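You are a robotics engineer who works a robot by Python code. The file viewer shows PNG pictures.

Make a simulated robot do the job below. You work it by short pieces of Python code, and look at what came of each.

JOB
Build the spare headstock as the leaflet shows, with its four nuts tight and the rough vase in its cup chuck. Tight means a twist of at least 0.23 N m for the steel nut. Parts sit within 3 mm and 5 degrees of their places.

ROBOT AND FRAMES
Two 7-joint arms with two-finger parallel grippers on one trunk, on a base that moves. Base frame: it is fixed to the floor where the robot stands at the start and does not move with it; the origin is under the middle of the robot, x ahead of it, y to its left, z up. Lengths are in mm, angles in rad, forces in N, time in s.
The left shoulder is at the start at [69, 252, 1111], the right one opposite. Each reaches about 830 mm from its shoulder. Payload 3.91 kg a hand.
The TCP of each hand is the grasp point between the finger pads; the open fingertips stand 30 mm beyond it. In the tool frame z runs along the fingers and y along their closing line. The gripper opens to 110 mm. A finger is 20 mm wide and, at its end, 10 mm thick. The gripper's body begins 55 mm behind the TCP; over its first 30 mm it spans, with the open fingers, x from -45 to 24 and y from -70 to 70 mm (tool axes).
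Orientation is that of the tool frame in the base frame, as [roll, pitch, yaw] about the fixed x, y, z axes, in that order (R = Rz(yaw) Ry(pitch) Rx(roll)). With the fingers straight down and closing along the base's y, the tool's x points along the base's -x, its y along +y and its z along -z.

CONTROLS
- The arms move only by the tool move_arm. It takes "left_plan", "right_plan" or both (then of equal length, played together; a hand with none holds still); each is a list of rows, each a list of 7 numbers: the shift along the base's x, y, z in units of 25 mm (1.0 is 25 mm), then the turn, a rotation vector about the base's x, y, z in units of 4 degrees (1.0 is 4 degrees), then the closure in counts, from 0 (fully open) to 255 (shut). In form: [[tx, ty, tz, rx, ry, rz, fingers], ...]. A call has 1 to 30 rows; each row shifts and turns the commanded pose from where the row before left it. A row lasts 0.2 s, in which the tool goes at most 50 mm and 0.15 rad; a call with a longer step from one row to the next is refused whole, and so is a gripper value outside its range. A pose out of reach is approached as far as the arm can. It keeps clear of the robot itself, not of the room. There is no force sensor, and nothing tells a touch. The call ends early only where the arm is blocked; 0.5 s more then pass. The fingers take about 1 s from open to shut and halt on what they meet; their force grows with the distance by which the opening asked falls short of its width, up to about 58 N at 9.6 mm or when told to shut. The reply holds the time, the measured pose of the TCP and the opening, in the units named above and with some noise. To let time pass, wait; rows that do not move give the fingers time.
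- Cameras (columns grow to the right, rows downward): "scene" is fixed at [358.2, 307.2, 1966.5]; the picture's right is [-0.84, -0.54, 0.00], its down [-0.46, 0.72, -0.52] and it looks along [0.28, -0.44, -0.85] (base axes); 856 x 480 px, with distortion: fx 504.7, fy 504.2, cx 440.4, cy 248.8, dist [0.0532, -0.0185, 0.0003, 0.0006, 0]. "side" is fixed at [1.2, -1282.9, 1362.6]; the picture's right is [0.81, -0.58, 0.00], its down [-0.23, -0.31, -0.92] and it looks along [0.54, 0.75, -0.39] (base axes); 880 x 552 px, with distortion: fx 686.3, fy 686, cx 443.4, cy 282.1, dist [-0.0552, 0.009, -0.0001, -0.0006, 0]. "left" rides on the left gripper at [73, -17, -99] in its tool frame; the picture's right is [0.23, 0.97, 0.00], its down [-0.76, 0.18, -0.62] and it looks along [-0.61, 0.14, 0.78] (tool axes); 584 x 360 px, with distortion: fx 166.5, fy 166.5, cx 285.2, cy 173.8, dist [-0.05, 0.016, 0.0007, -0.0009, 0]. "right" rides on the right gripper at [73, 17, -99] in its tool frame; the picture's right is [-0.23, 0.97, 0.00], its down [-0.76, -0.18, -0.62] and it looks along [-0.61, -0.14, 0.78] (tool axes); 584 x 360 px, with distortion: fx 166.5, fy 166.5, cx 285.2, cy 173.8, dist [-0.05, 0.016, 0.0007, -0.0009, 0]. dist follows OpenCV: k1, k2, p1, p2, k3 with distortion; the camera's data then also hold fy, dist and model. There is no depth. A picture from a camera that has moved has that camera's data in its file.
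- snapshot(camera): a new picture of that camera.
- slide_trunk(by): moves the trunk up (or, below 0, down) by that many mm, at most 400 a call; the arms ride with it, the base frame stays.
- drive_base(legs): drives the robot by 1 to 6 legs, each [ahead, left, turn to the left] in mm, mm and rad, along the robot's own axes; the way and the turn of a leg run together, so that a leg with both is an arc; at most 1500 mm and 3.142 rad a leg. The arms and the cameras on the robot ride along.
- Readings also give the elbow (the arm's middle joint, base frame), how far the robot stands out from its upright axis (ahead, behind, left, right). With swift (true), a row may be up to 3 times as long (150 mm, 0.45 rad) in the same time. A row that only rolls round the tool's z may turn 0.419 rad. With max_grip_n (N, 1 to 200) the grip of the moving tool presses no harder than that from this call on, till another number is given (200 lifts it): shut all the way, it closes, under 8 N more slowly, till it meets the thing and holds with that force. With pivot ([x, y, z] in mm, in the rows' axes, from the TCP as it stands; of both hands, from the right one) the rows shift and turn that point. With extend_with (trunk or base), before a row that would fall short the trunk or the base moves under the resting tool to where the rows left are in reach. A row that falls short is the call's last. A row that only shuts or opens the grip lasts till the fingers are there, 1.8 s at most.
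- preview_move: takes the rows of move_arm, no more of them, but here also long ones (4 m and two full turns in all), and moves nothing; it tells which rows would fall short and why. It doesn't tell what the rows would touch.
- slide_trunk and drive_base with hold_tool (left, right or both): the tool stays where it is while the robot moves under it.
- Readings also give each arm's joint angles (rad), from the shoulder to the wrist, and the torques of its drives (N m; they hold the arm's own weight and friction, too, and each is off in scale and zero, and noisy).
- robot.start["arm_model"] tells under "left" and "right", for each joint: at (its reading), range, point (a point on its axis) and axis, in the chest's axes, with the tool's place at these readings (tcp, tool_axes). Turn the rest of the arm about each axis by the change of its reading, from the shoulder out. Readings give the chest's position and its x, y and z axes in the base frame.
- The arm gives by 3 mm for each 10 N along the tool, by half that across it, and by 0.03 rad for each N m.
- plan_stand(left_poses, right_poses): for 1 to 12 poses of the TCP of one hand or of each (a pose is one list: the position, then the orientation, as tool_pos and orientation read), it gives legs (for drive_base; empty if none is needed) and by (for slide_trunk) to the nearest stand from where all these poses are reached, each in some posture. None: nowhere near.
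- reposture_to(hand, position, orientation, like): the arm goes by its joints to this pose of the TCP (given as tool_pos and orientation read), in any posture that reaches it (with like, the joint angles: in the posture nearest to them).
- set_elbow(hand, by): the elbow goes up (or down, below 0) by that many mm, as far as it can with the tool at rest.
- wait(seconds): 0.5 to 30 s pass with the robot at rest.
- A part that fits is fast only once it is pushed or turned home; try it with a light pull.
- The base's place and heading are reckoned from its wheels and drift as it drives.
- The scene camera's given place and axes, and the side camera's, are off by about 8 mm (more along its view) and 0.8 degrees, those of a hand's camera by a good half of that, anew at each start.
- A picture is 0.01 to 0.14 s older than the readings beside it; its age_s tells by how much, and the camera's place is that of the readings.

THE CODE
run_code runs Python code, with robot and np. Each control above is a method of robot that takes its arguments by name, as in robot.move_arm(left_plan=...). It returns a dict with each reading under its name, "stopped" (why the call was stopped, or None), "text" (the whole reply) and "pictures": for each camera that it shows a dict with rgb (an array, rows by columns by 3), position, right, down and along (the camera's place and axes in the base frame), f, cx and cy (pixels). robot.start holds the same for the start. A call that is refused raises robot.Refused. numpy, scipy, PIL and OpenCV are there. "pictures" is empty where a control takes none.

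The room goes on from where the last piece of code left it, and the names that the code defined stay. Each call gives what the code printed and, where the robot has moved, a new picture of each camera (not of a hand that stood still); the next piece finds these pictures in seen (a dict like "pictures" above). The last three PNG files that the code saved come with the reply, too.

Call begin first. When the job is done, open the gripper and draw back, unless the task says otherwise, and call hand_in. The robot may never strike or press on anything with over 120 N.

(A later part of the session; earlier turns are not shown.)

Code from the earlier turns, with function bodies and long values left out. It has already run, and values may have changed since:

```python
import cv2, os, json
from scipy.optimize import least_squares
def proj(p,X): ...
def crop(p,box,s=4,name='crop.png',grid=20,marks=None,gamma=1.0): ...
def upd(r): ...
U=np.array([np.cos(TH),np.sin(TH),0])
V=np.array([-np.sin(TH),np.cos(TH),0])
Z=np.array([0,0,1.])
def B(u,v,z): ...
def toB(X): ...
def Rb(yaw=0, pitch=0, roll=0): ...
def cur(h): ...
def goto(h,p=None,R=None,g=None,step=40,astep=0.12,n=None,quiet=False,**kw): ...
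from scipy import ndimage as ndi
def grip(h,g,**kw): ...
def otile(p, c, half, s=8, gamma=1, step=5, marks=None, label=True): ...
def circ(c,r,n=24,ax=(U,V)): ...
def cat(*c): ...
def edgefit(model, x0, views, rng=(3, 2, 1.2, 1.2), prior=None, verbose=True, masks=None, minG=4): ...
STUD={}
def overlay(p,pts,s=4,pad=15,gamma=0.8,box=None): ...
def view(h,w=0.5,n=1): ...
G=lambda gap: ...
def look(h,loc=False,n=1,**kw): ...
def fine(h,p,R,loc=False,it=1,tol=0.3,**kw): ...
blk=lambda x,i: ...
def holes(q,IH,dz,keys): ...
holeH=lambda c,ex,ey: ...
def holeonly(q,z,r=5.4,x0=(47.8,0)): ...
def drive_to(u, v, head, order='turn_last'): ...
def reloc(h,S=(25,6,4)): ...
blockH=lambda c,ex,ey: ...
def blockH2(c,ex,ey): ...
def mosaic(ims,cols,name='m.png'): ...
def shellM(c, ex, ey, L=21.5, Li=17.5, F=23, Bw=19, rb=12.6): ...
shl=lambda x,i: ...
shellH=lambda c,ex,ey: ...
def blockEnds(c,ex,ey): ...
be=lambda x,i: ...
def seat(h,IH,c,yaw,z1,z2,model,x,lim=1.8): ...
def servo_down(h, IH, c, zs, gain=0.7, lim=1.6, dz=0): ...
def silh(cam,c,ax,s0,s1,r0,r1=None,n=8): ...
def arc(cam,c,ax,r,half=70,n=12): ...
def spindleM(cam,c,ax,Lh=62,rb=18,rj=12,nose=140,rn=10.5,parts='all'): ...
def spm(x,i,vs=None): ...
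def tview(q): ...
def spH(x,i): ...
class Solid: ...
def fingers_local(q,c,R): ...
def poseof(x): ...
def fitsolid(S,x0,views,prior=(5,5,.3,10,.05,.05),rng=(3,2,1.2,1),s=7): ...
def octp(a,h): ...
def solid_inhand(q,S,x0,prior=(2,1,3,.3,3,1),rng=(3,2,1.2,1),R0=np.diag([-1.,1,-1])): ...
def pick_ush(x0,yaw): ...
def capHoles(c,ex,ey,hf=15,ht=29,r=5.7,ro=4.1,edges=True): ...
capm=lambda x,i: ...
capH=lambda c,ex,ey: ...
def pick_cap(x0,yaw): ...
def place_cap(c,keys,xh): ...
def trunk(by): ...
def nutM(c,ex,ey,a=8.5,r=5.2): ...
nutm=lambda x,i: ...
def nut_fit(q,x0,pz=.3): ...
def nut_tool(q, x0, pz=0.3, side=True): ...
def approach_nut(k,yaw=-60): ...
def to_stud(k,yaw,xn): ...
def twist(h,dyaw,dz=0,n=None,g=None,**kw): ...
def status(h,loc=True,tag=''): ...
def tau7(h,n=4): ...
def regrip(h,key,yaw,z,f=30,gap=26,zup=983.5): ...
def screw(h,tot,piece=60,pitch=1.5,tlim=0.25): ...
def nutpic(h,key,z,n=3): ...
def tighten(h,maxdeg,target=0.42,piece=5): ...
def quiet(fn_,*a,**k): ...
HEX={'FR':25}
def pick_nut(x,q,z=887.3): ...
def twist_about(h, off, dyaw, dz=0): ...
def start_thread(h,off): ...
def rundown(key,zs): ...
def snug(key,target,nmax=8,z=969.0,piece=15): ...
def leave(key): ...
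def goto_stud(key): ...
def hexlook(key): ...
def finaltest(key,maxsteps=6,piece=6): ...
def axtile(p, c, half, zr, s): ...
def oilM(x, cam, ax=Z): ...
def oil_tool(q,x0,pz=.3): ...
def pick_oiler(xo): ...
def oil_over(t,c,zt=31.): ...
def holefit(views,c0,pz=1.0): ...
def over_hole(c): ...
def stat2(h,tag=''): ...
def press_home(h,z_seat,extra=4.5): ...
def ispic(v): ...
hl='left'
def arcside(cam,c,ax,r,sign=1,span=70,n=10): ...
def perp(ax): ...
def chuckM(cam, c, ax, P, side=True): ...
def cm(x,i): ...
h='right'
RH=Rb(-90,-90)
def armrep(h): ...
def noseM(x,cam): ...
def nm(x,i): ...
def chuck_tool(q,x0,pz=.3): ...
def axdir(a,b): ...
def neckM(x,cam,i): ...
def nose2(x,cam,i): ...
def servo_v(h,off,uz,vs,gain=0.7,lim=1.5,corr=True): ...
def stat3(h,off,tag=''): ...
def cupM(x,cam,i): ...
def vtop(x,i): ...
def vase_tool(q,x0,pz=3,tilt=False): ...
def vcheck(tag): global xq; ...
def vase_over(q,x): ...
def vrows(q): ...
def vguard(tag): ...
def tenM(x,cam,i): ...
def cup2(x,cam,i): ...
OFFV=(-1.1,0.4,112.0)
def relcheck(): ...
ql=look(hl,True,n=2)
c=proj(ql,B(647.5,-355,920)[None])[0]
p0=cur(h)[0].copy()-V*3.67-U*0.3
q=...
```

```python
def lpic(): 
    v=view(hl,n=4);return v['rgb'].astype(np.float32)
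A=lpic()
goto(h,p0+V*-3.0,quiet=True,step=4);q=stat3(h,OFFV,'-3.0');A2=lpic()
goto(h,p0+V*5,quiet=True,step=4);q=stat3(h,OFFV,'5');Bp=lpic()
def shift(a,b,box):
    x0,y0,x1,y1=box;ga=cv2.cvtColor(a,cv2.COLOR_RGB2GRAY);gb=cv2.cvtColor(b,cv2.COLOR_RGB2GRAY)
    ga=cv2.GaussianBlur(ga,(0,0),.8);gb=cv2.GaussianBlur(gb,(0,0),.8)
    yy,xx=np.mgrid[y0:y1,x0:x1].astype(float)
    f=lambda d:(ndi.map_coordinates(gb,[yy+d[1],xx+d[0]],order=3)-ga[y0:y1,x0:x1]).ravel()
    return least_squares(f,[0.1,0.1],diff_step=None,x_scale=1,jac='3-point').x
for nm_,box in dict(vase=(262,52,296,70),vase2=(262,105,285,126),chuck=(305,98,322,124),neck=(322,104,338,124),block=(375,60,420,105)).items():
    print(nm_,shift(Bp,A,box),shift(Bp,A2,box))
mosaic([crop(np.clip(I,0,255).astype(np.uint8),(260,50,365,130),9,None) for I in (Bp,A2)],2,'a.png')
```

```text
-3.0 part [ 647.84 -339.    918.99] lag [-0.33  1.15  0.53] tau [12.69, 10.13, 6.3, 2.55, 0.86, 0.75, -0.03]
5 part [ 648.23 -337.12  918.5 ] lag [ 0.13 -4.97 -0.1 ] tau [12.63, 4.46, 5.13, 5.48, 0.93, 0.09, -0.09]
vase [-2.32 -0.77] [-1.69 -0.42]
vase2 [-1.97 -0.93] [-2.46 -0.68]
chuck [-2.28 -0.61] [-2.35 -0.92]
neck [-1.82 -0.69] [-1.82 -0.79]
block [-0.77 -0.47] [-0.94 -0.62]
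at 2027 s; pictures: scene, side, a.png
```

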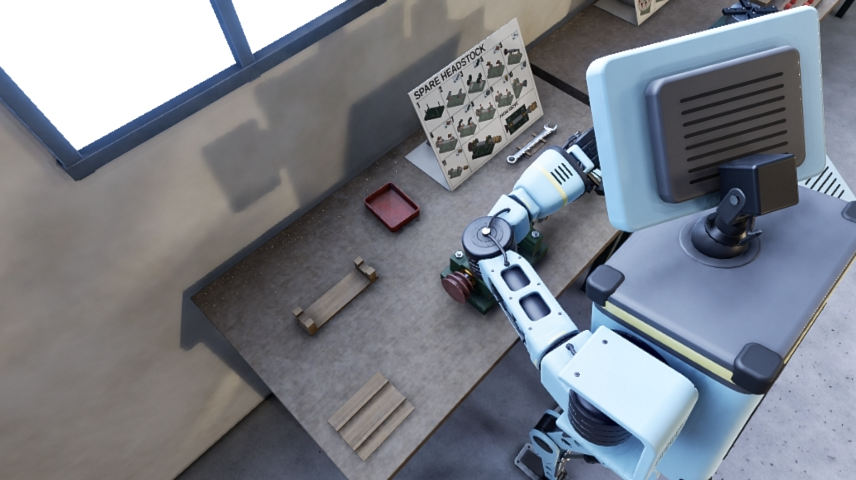

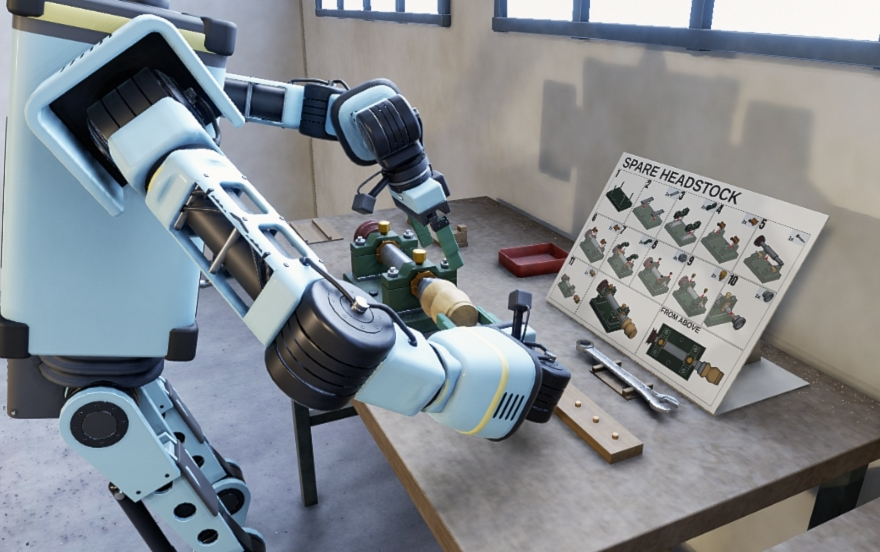

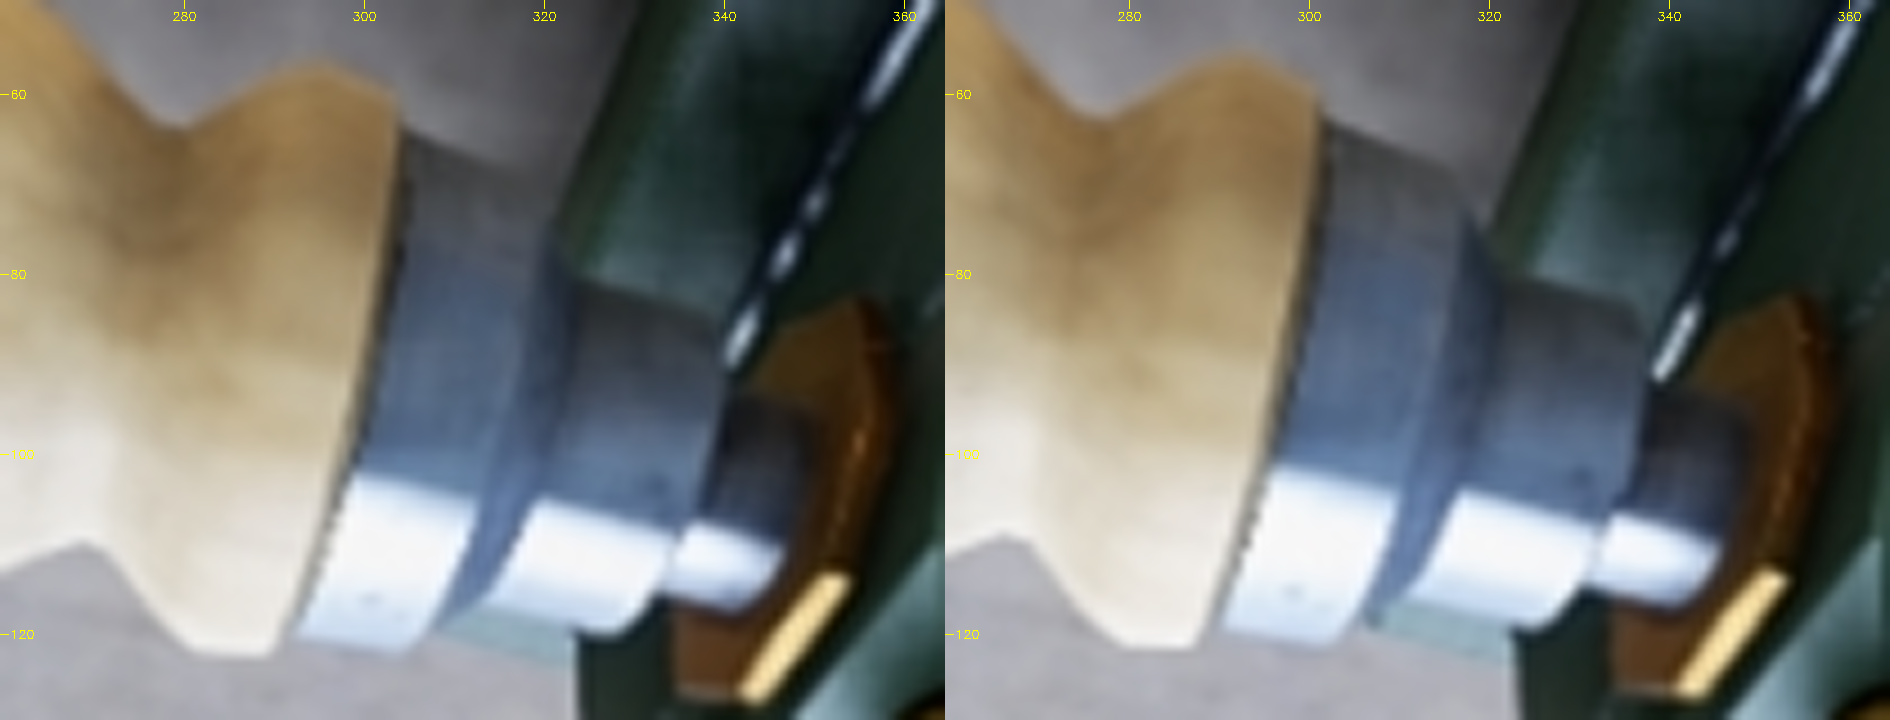

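```python
bx=dict(pulley=(528,140,575,175),leftblock=(480,92,560,135),plate=(430,40,475,80),table=(250,0,330,40),table2=(480,20,560,55),leaflet=(150,150,200,175),shoulderL=(458,122,476,152),oilerL=(480,160,515,186),oilerR=(355,125,386,158),journal=(336,100,348,120))
for nm_,box in bx.items(): print(nm_,shift(Bp,A,box),shift(Bp,A2,box))
D=np.clip(128+3*(A2-Bp),0,255).astype(np.uint8)
mosaic([crop(np.clip(Bp,0,255).astype(np.uint8),(250,30,584,200),5,None),crop(D,(250,30,584,200),5,None)],1,'a.png')
```

```text
pulley [-1.63 -0.16] [-1.45 -0.41]
leftblock [-0.34 -0.15] [-0.41 -0.29]
plate [-0.48 -0.32] [-0.45 -0.47]
table [0.15 0.  ] [3.14 0.  ]
table2 [ 0.13 -0.18] [ 0.04 -0.22]
leaflet [-0.02 -0.12] [ 0.07 -0.16]
shoulderL [-1.43 -0.34] [-1.06 -0.49]
oilerL [-0.56 -0.14] [-0.58 -0.19]
oilerR [-0.63 -0.28] [-0.79 -0.41]
journal [-0.88 -0.39] [-0.83 -0.48]
at 2027 s; pictures: a.png
```

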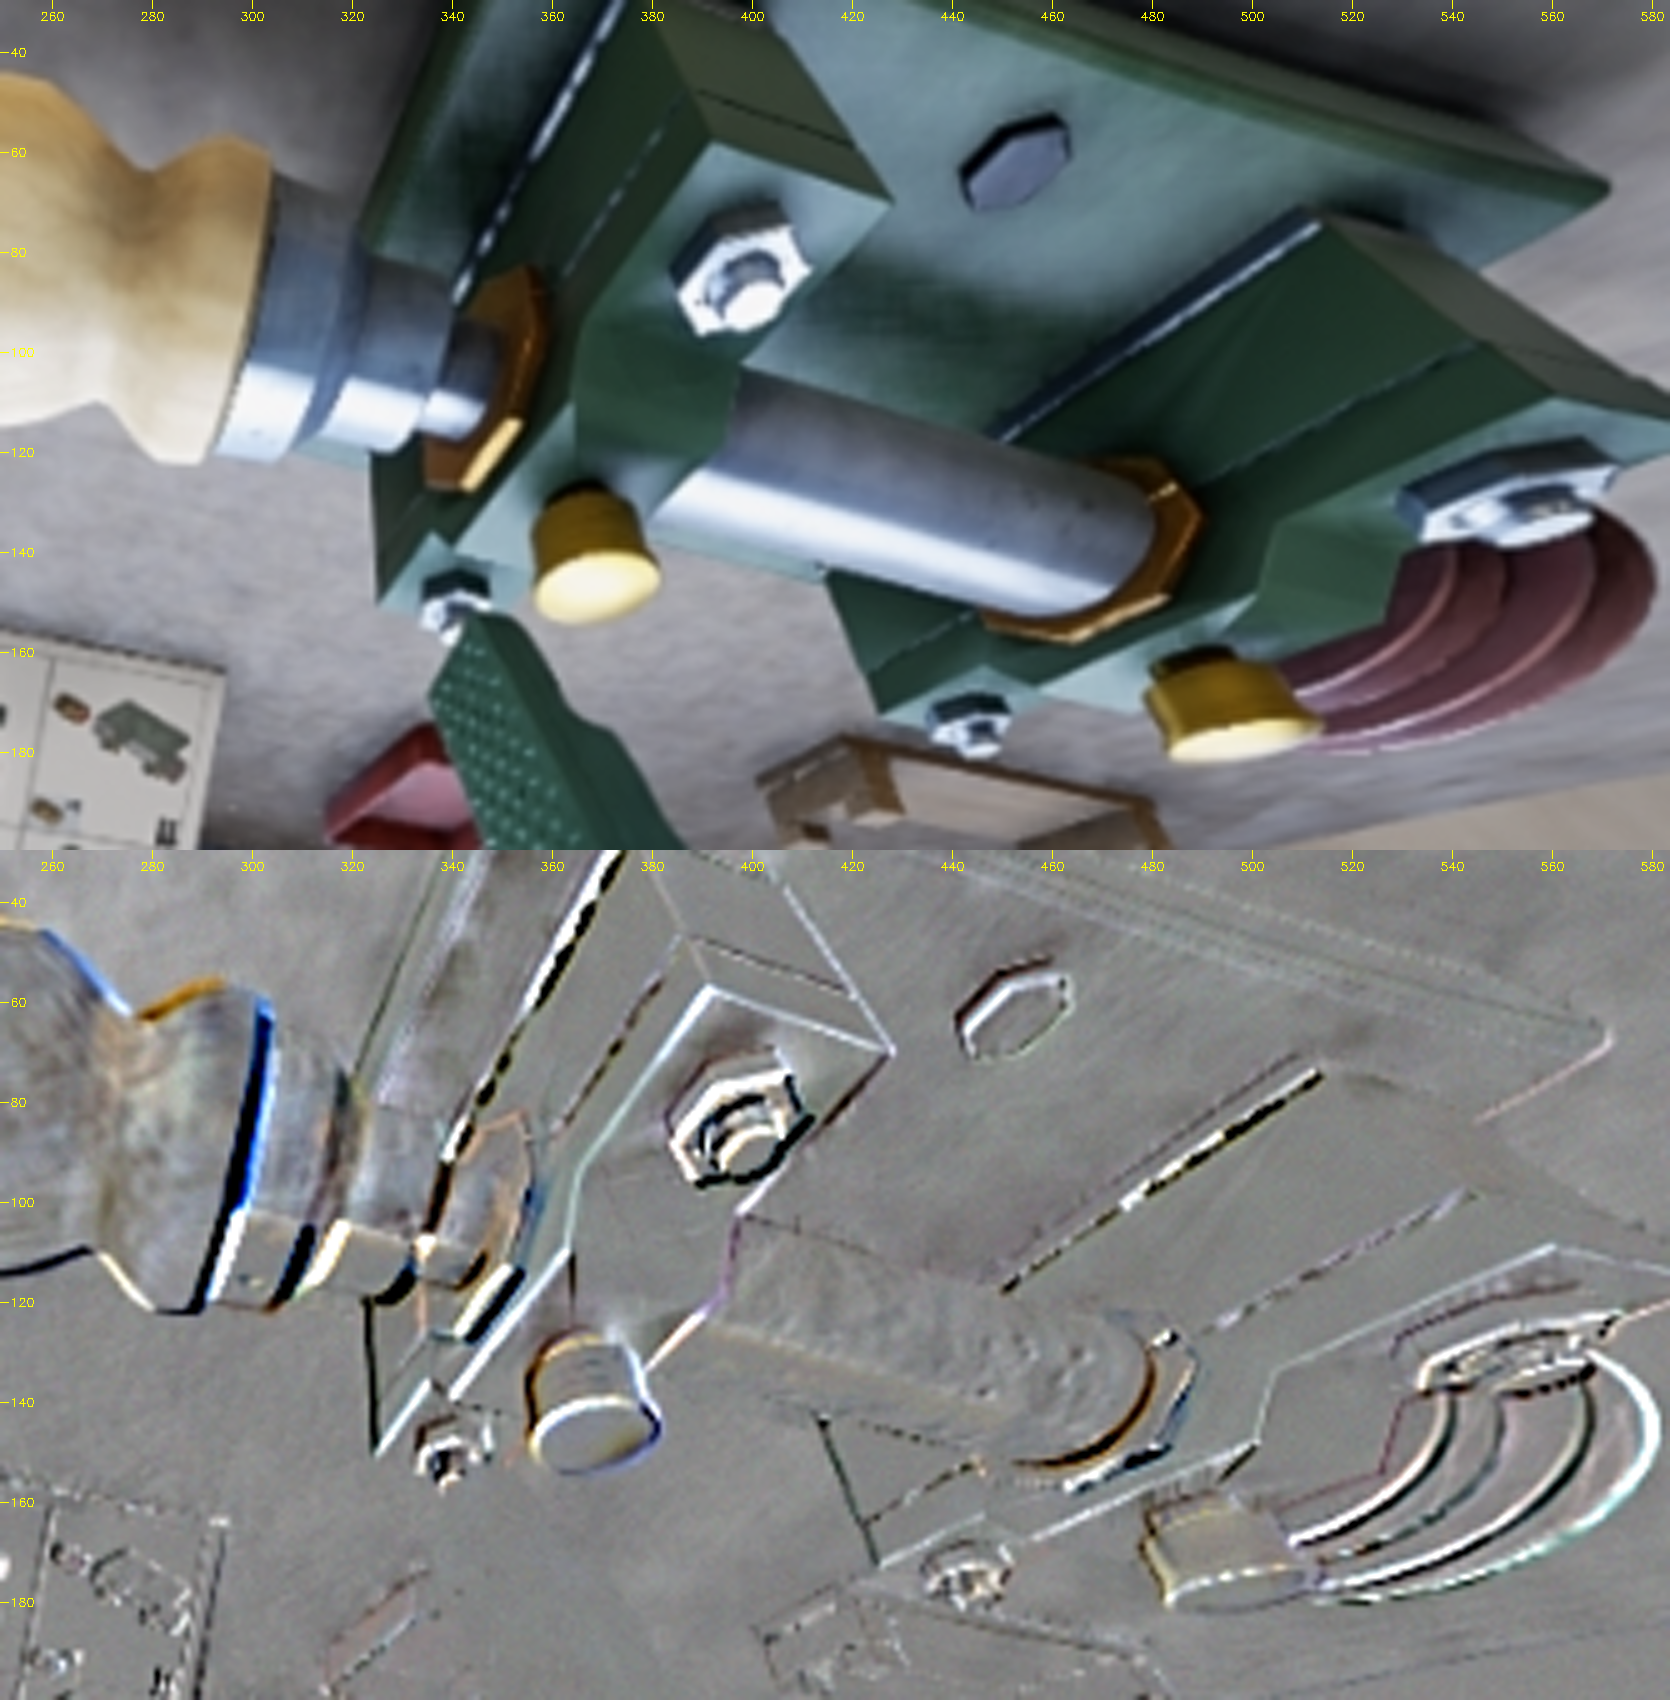

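```python
for d in (11,4,0.2):
    goto(h,p0+V*d,quiet=True,step=4);q=stat3(h,OFFV,'%.1f'%d)
B0=lpic()
grip(h,G(60));upd(robot.wait(seconds=3));B1=lpic()
for nm_,box in dict(vasetop=(195,30,250,70),foot=(262,105,285,126),chuck=(305,98,322,124),block=(375,60,420,105)).items(): print(nm_,shift(B0,B1,box))
mosaic([crop(np.clip(I,0,255).astype(np.uint8),(150,10,365,140),4,None) for I in (B0,B1)],2,'a.png')
```

```text
11.0 part [ 648.14 -336.93  918.57] lag [  0.01 -10.78  -0.06] tau [12.27, 0.5, 3.93, 8.1, 0.64, 0.01, -0.08]
4.0 part [ 648.2  -337.    918.55] lag [ 0.16 -3.85 -0.03] tau [12.66, 5.14, 5.36, 5.05, 0.84, 0.21, -0.06]
0.2 part [ 648.14 -337.19  918.56] lag [-0.07 -0.24 -0.  ] tau [12.51, 8.15, 5.83, 3.18, 0.88, 0.59, -0.07]
right gap 59.7
vasetop [ 0.57 -4.78]
foot [-0.46 -0.  ]
chuck [-0.01 -0.27]
block [ 0.12 -0.14]
at 2040 s; pictures: scene, right, side, a.png
```

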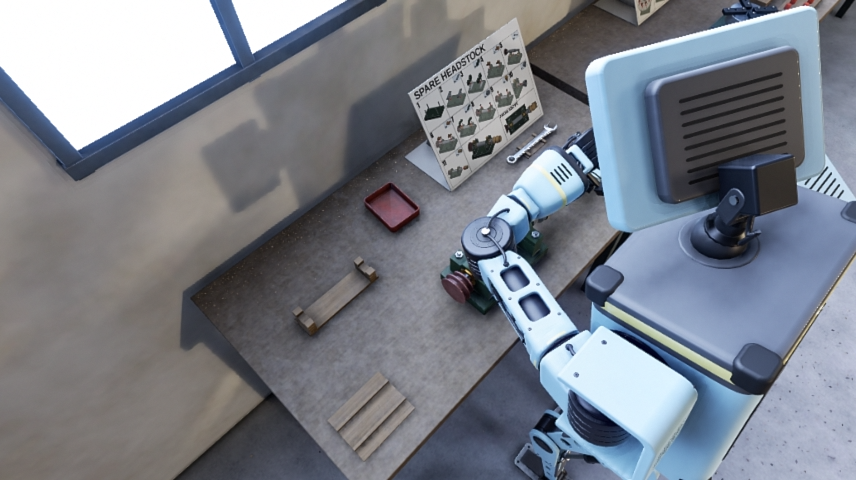

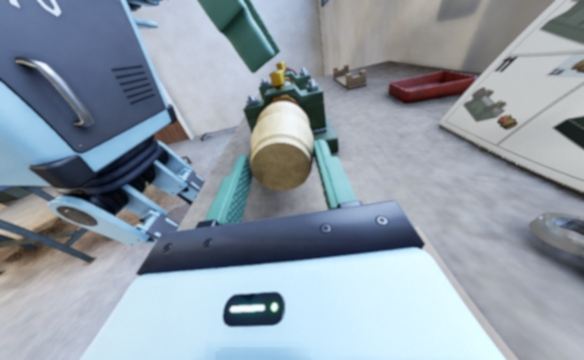

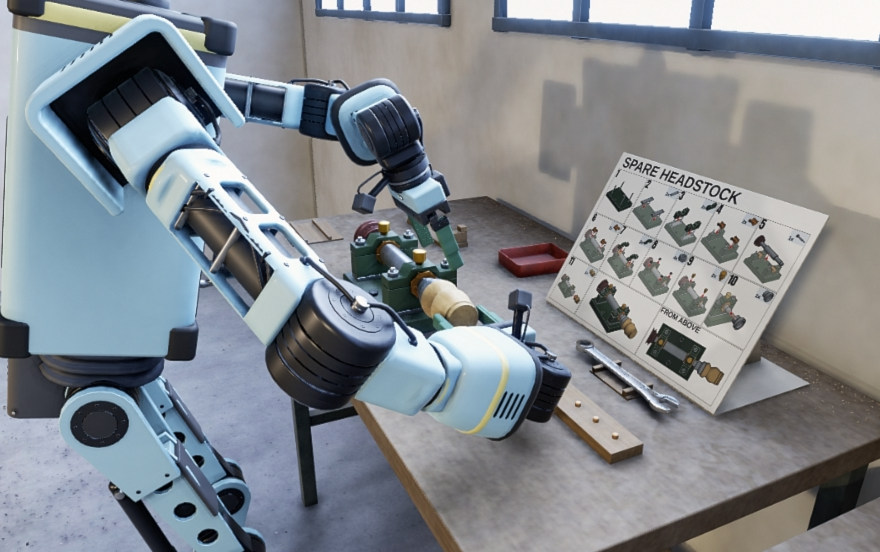

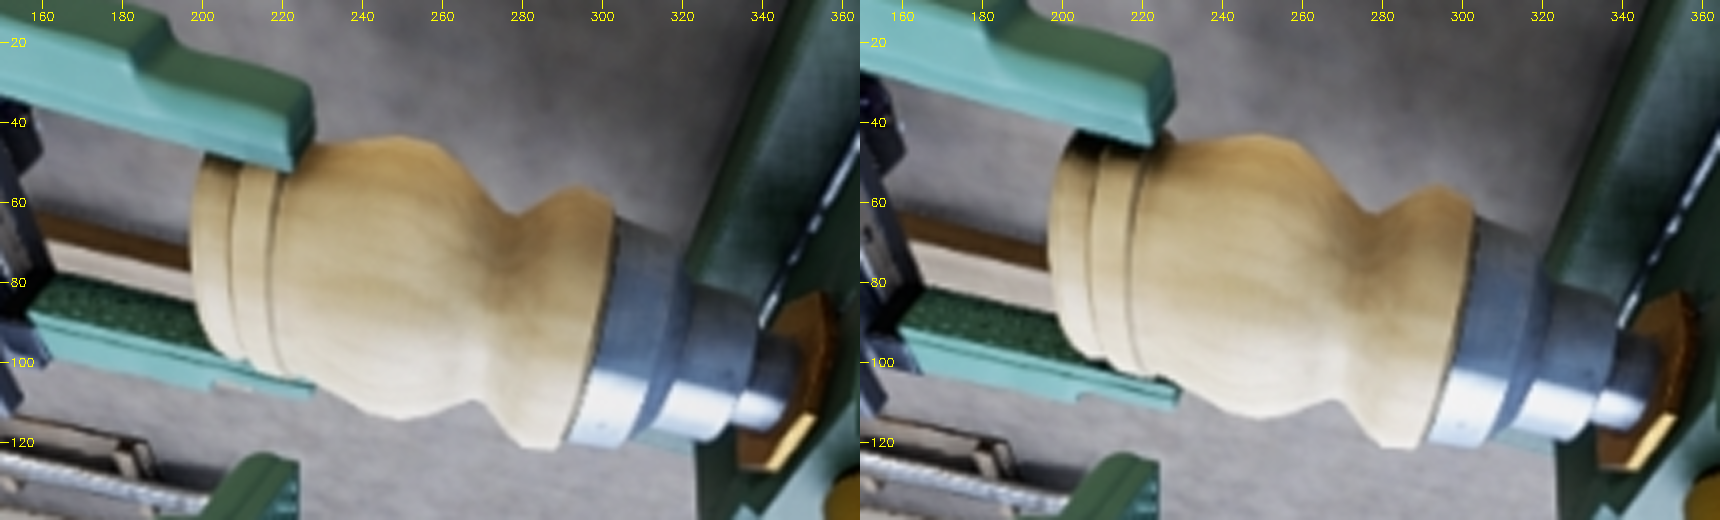

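```python
grip(h,G(90))
goto(h,cur(h)[0]-V*45,step=10,quiet=True)
q=look(h,True,n=3);ql=look(hl,True,n=3)
def vend(x,cam,i):
    c=B(*x[:3])
    if i==0: return circ(c,25.1,32,(U,Z))
    return cat(arcside(cam,c,V,25.1,span=75,n=12),silh(cam,c,V,10,17,27.5,n=3))
VW=[q,ql]
xe=edgefit(lambda x,i:vend(x,VW[i]['position'],i),[647.8,-439,918.5],VW,prior=[3,3,3],rng=(2,1.2,1))
B0=lpic();upd(robot.wait(seconds=20));B1=lpic()
for nm_,box in dict(vasetop=(192,35,250,110),foot=(262,105,285,126),block=(375,60,420,105)).items(): print(nm_,shift(B0,B1,box))
mosaic([overlay(v,vend(xe,v['position'],i)[0],20,8) for i,v in enumerate(VW)],2,'a.png')
```

```text
right gap 89.9
locate n 73 med px 0.20 shift [ 0.19  0.92 -0.11] rot [ 0.02 -0.06 -0.02] -> tool [ 648.78 -493.56  918.44]
right est [ 648.78 -493.56  918.44] minus cmd [ 0.98  0.4  -0.15] rot [0.19 0.01 0.48]
locate n 36 med px 0.11 shift [-0.13  0.56  0.48] rot [ 0.08 -0.06  0.03] -> tool [ 641.19 -354.51 1019.19]
left est [ 641.19 -354.51 1019.19] minus cmd [ 1.19  0.49 -0.81] rot [0.28 0.15 0.05]
fit [ 647.7  -439.9   919.45] used 46 / 50 med px 0.43
vasetop [0.06 0.06]
foot [ 0.41 -0.28]
block [0.02 0.  ]
at 2064 s; pictures: scene, right, side, a.png
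```

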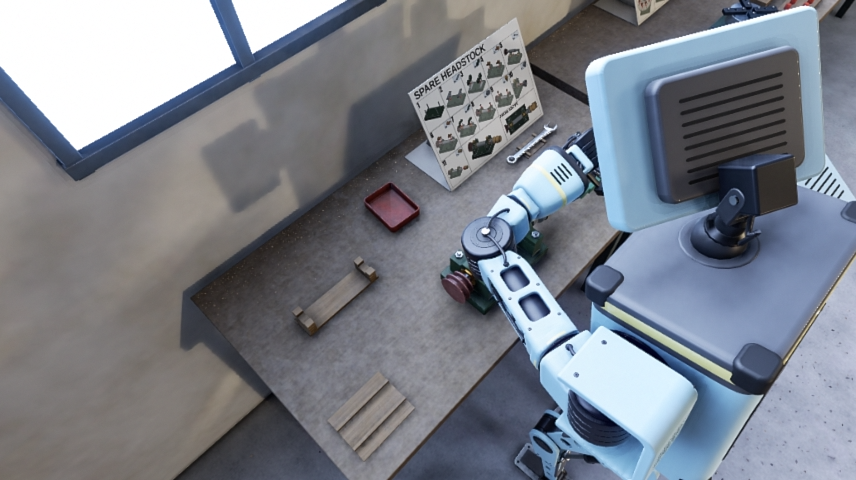

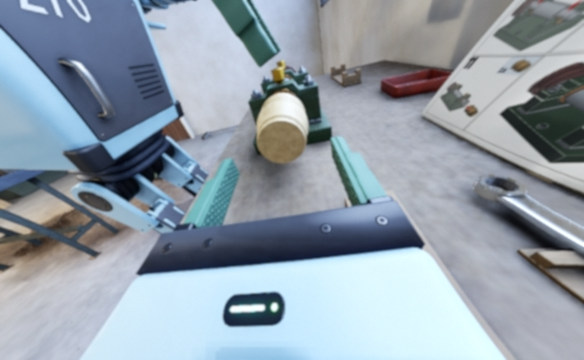

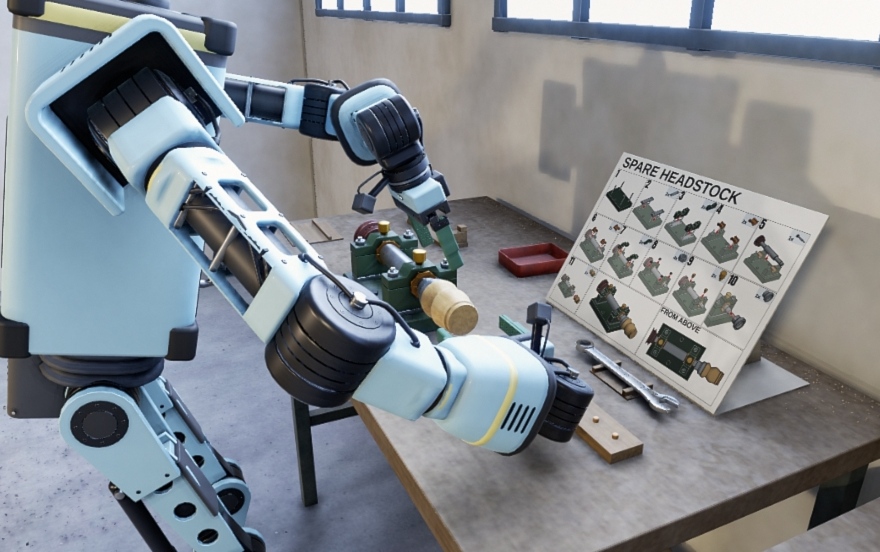

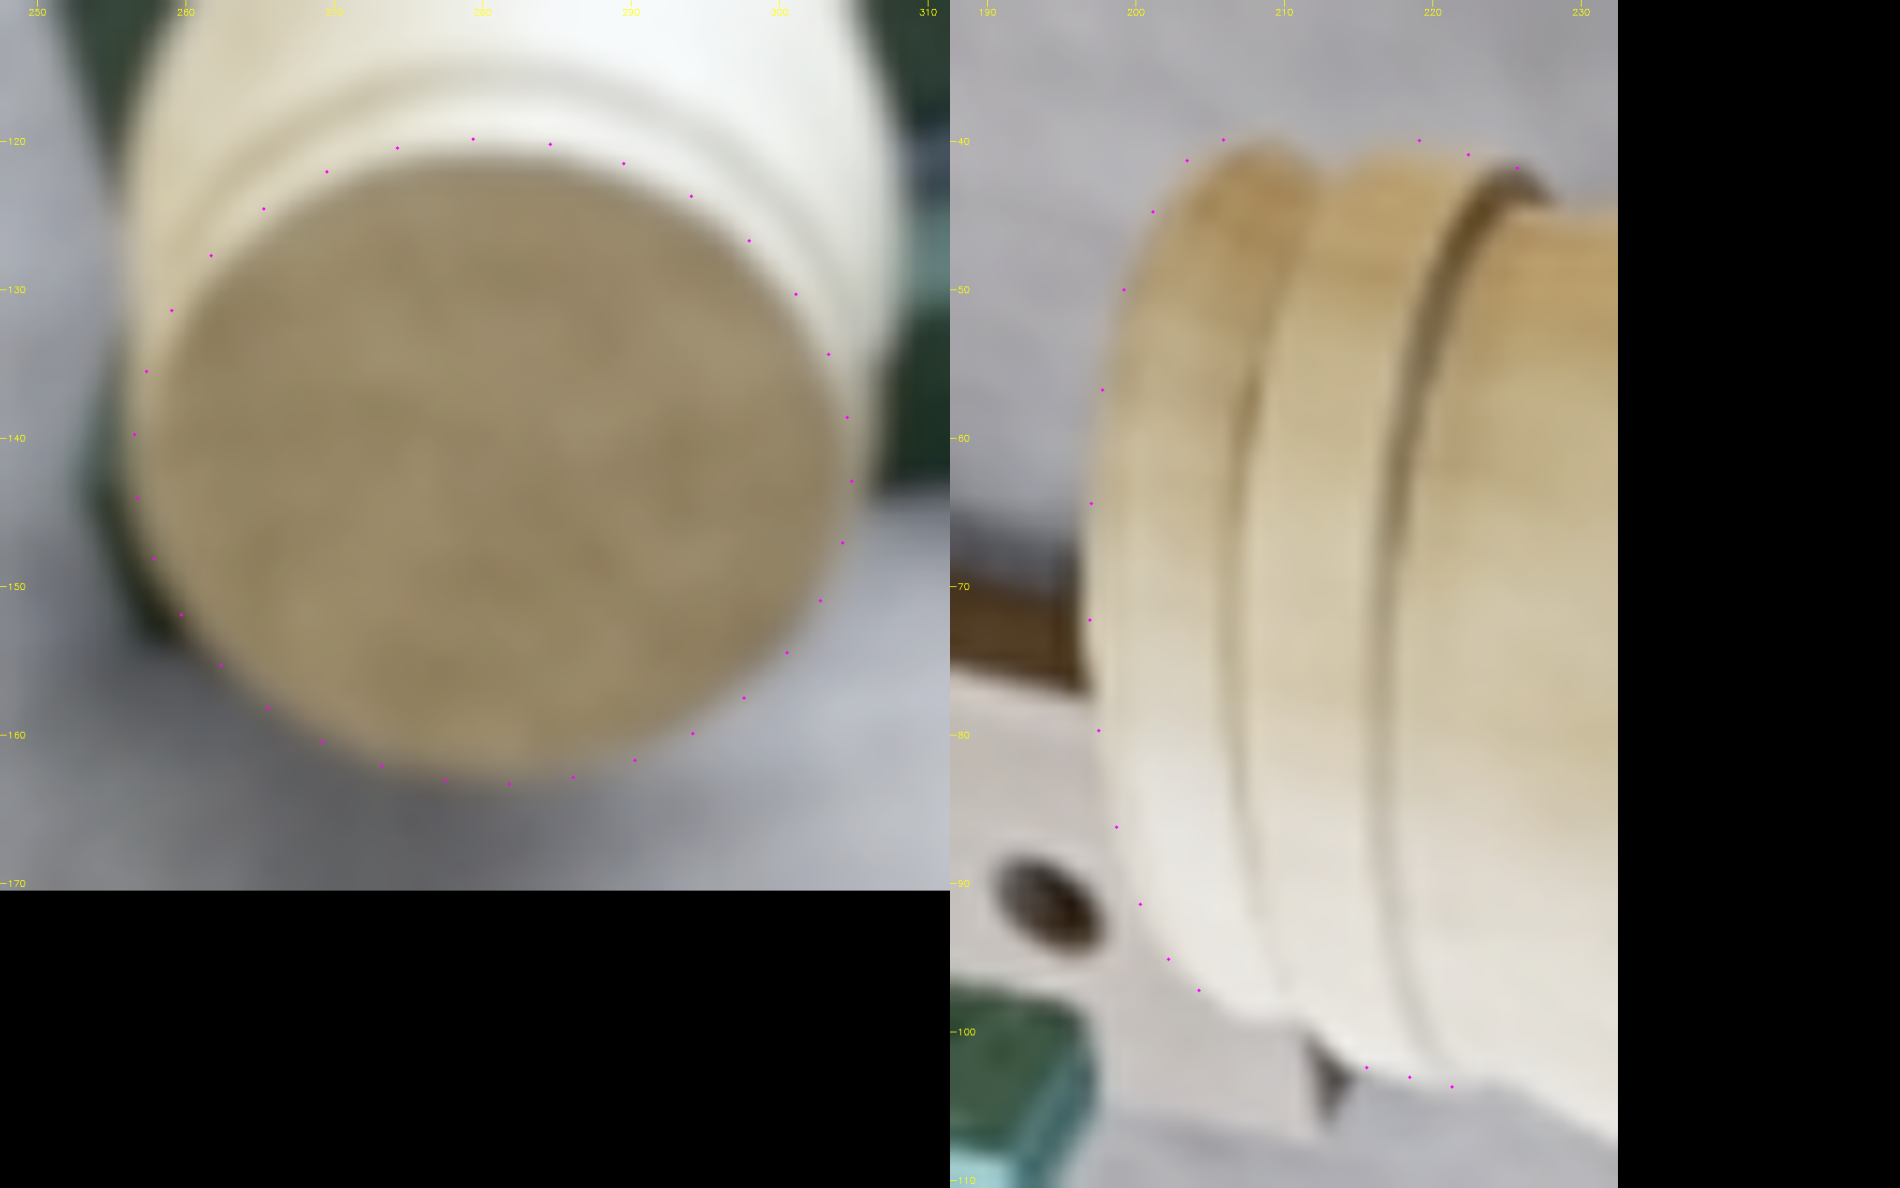

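```python
goto(h,B(648,-510,935),RH,step=15,quiet=True);goto(h,B(640,-520,1060),RH,step=25,quiet=True)
goto(h,B(600,-560,1100),Rb(-60),astep=0.1,quiet=True)
IV=[]
goto(hl,B(660,-310,1060),Rb(0,10),step=15,quiet=True)
for v in (-272,-190,-140,-80):
    goto(hl,B(690,v,1020),Rb(0),step=20,quiet=True);IV.append(look(hl,True,n=3))
mosaic([otile(IV[0],(648,-275,920),70,6),otile(IV[2],(648,-105,920),70,6)],2,'a.png')
```

```text
locate n 70 med px 0.08 shift [0.52 0.23 0.02] rot [-0.   -0.1   0.05] -> tool [ 689.9  -271.39 1019.57]
left est [ 689.9  -271.39 1019.57] minus cmd [-0.1   0.61 -0.43] rot [ 0.04  0.15 -0.24]
locate n 107 med px 0.06 shift [0.9  0.81 0.43] rot [-0.07 -0.15 -0.04] -> tool [ 690.08 -189.53 1020.1 ]
left est [ 690.08 -189.53 1020.1 ] minus cmd [0.08 0.47 0.1 ] rot [-0.03  0.07 -0.29]
locate n 97 med px 0.06 shift [-0.21  0.25  0.44] rot [-0.09 -0.09 -0.06] -> tool [ 690.17 -139.95 1019.83]
left est [ 690.17 -139.95 1019.83] minus cmd [ 0.17  0.05 -0.17] rot [-0.06  0.09 -0.31]
locate n 115 med px 0.05 shift [ 0.46  0.27 -0.07] rot [ 0.   -0.11 -0.01] -> tool [ 690.51  -79.57 1019.22]
left est [ 690.51  -79.57 1019.22] minus cmd [ 0.51  0.43 -0.78] rot [ 0.05  0.07 -0.27]
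at 2079 s; pictures: scene, right, left, side, a.png
```

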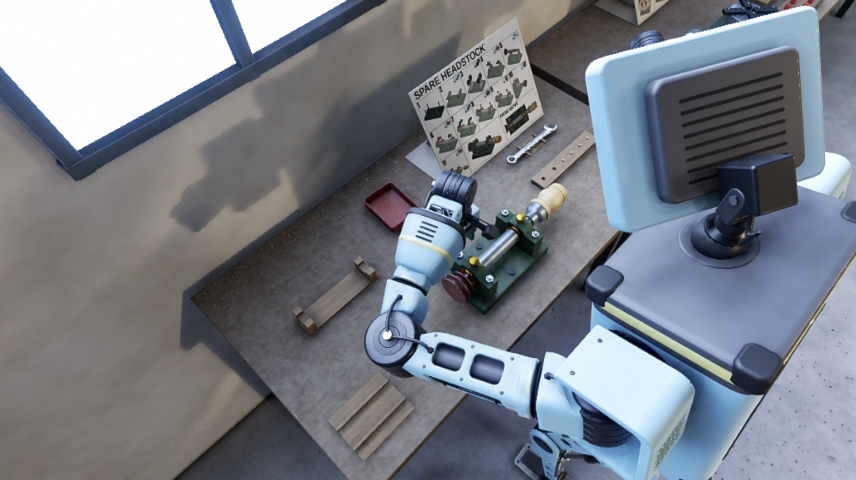

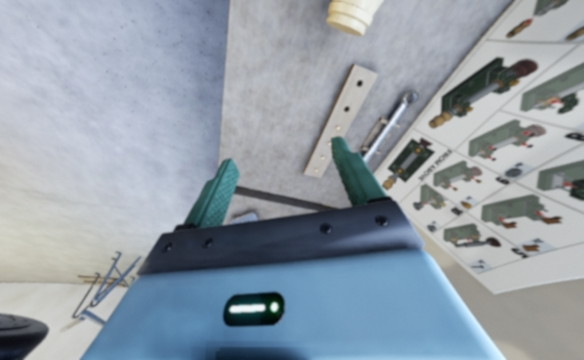

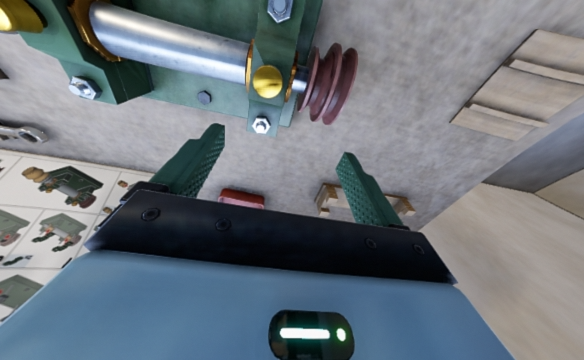

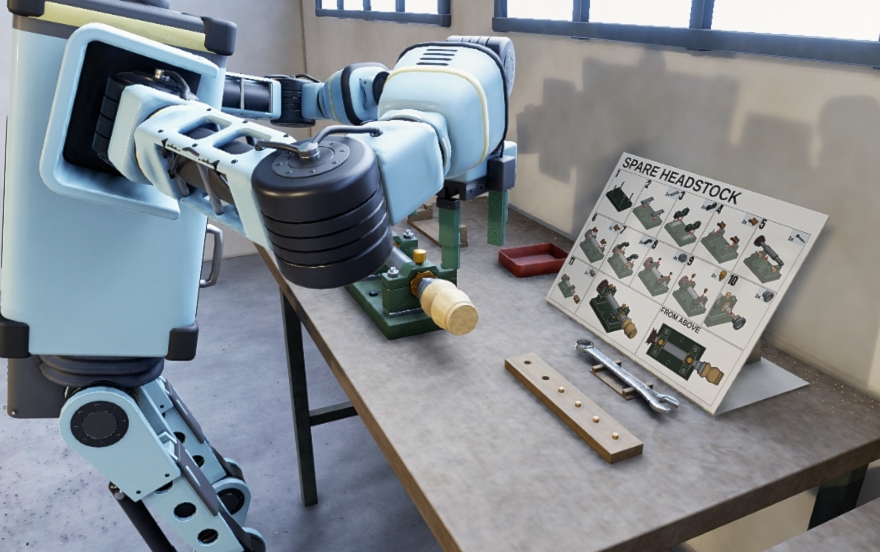

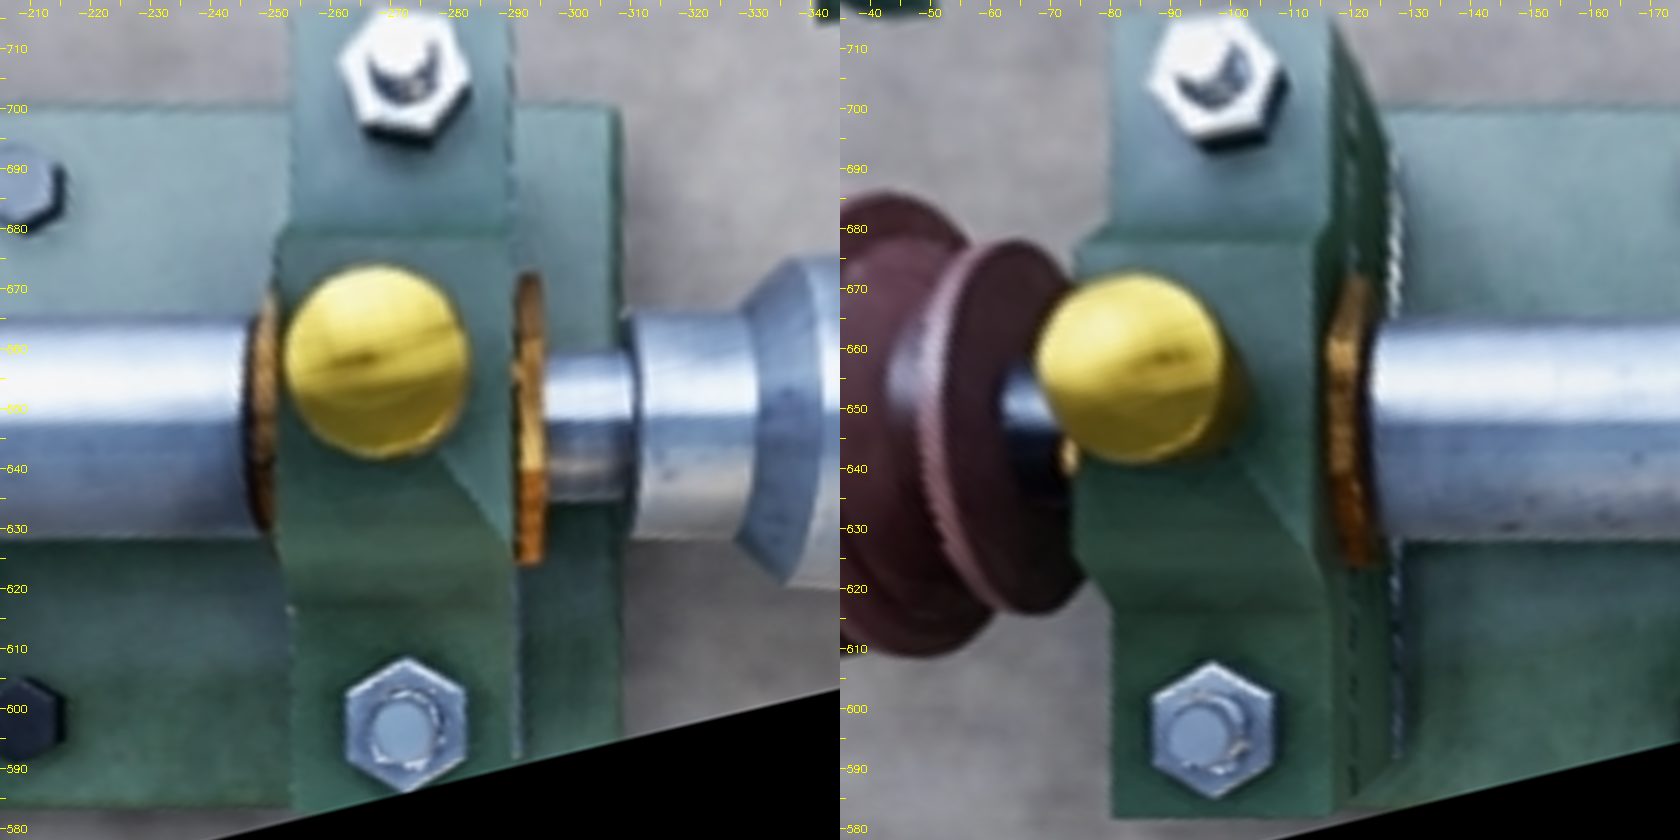

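```python
def midM(x,cam):
    c=B(x[0],x[1],x[2]);Lh=x[3];rb=x[4]
    return cat(silh(cam,c,V,-Lh+3,Lh-3,rb,n=12),arcside(cam,c+V*Lh,V,rb,span=65),arcside(cam,c-V*Lh,V,rb,span=65))
def spfit(VW):
    x=edgefit(lambda x,i:midM(x,VW[i]['position']),[647.3,-188,919.3,62,18],VW,prior=[3,3,3,1,.5],rng=(2,1.2,1));return x
xs=spfit([IV[1]]);xs=spfit(IV[1:3])
cs=[]
for key,i in (('NR',0),('FR',0),('NL',2),('FL',2),('NL',3),('FL',3)):
    x=quiet(edgefit,lambda x,j:nutm(x,j),[*STUD[key][:2],944.8,HEX[key],8.5,5.0],[IV[i]],prior=[1,1,.3,10,.1,.1],rng=(2,1.2,1));print(key,x);cs.append(x[1])
print('stud mid',(np.mean(cs[:2])+np.mean(cs[2:]))/2,'spindle mid',xs[1])
mosaic([overlay(IV[1],midM(xs,IV[1]['position'])[0],25,9)],1,'a.png')
```

```text
fit [ 645.91 -187.56  917.96   61.92   17.68] used 43 / 44 med px 0.20
fit [ 645.66 -187.8   920.21   61.19   17.49] used 85 / 88 med px 0.23
NR [ 600.06 -274.66  944.84   -0.13    8.6     5.03]
FR [ 695.59 -274.4   944.78   21.25    8.34    5.25]
NL [ 599.38 -104.71  944.85    0.48    8.6     5.05]
FL [ 695.   -104.79  944.78  -20.11    8.34    5.27]
NL [ 599.68 -104.97  944.79    0.69    8.53    4.82]
FL [ 694.95 -104.73  944.78  -20.72    8.31    5.27]
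stud mid -189.66412764527303 spindle mid -187.80430628756346
at 2079 s; pictures: a.png
```

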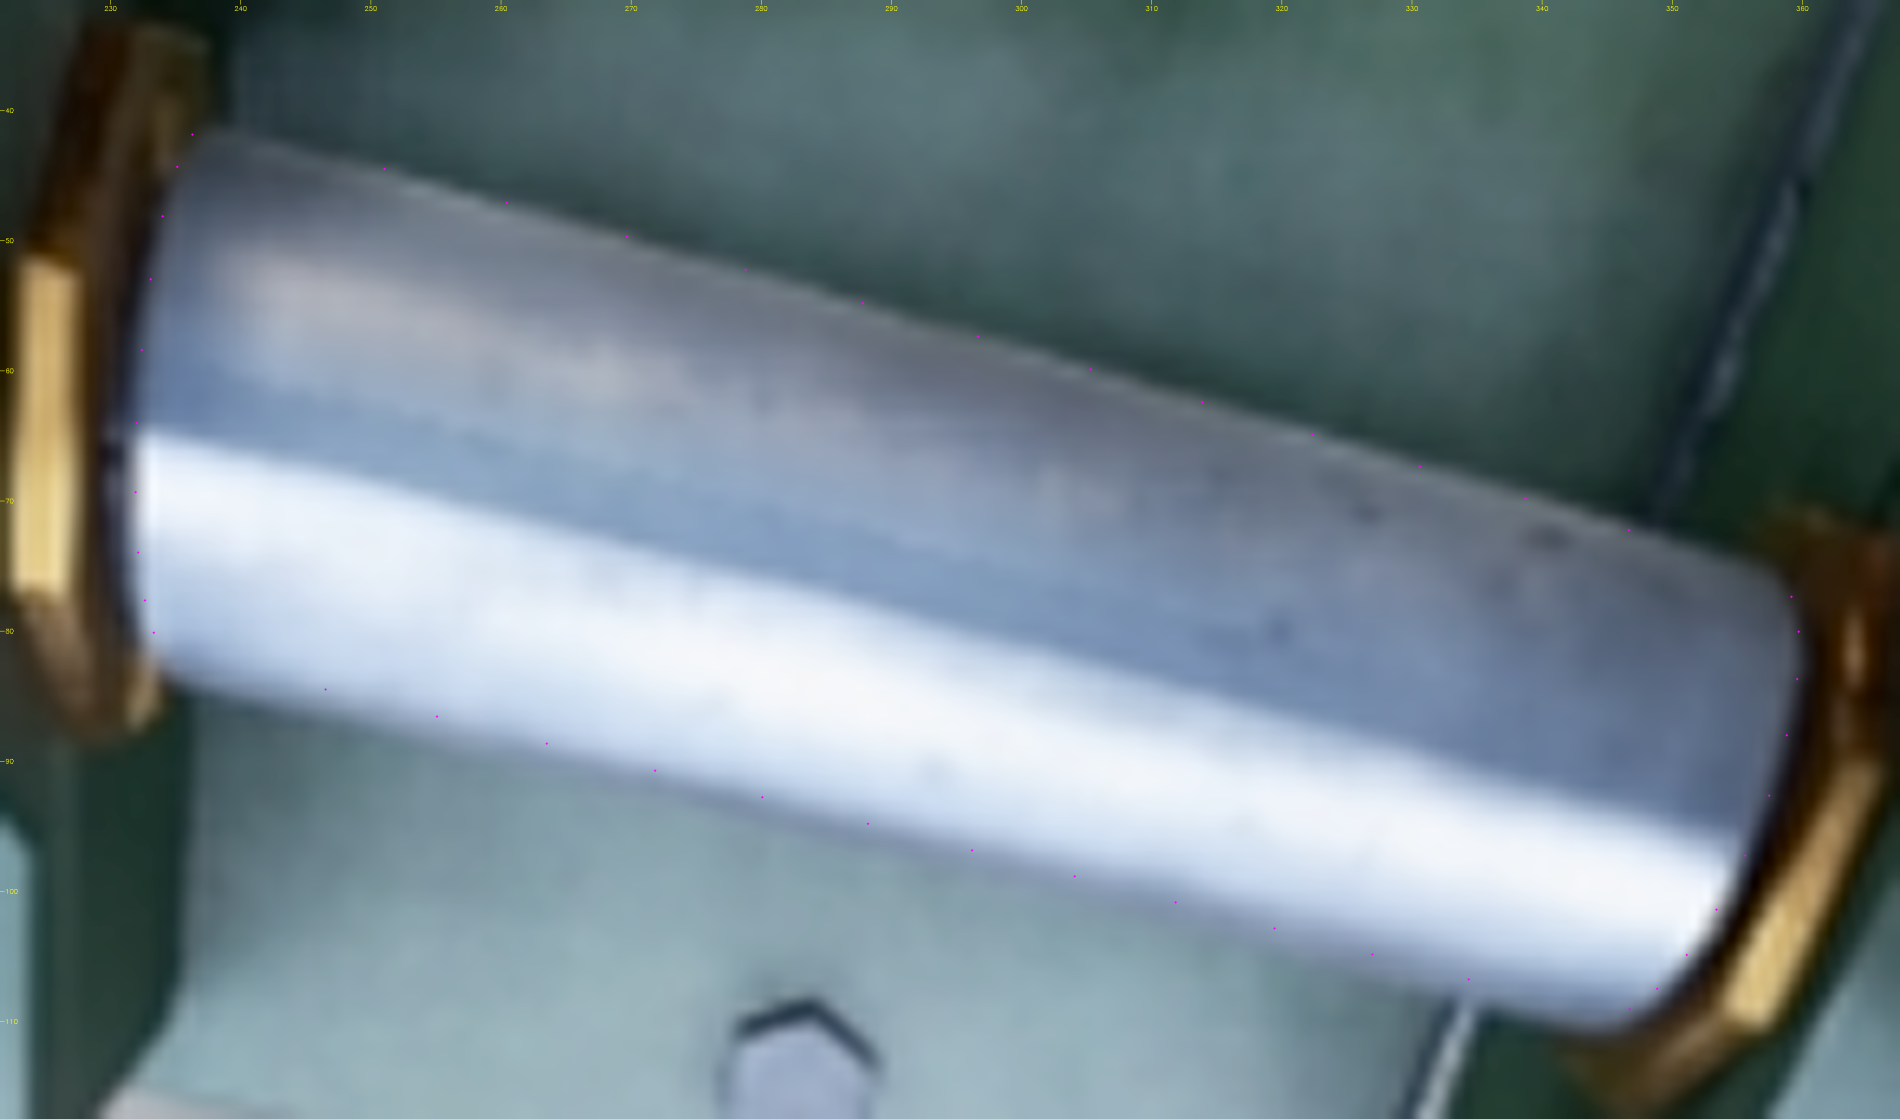

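```python
goto(hl,B(670,-170,1040),Rb(-45),step=25,quiet=True,g=G(60))
goto(hl,B(647.2,-188,1020),Rb(-90),step=20,quiet=True)
q=fine(hl,B(647.2,-188,975),Rb(-90),loc=True,step=12)
def midS(x,cam): return silh(cam,B(x[0],-188,x[1]),V,-25,50,x[2],n=14)
xm=edgefit(lambda x,i:midS(x,q['position']),[647.2,919.3,17.7],[q],prior=[3,.3,.5],rng=(2,1.2,1))
mosaic([overlay(q,midS(xm,q['position'])[0],25,7)],1,'a.png')
```

```text
locate n 54 med px 0.11 shift [ 0.43 -1.03  0.1 ] rot [-0.02  0.02 -0.05] -> tool [ 648.34 -187.55  974.46]
left est [ 648.34 -187.55  974.46] minus cmd [ 1.14  0.45 -0.54] rot [ 0.11  0.1  -0.05]
locate n 52 med px 0.09 shift [ 0.93  0.02 -0.91] rot [0.06 0.01 0.04] -> tool [ 646.81 -187.71  974.6 ]
left est [ 646.81 -187.71  974.6 ] minus cmd [-0.39  0.29 -0.4 ] rot [ 0.18  0.08 -0.02]
fit [645.52 919.29  17.59] used 26 / 28 med px 0.07
at 2086 s; pictures: scene, left, side, a.png
```

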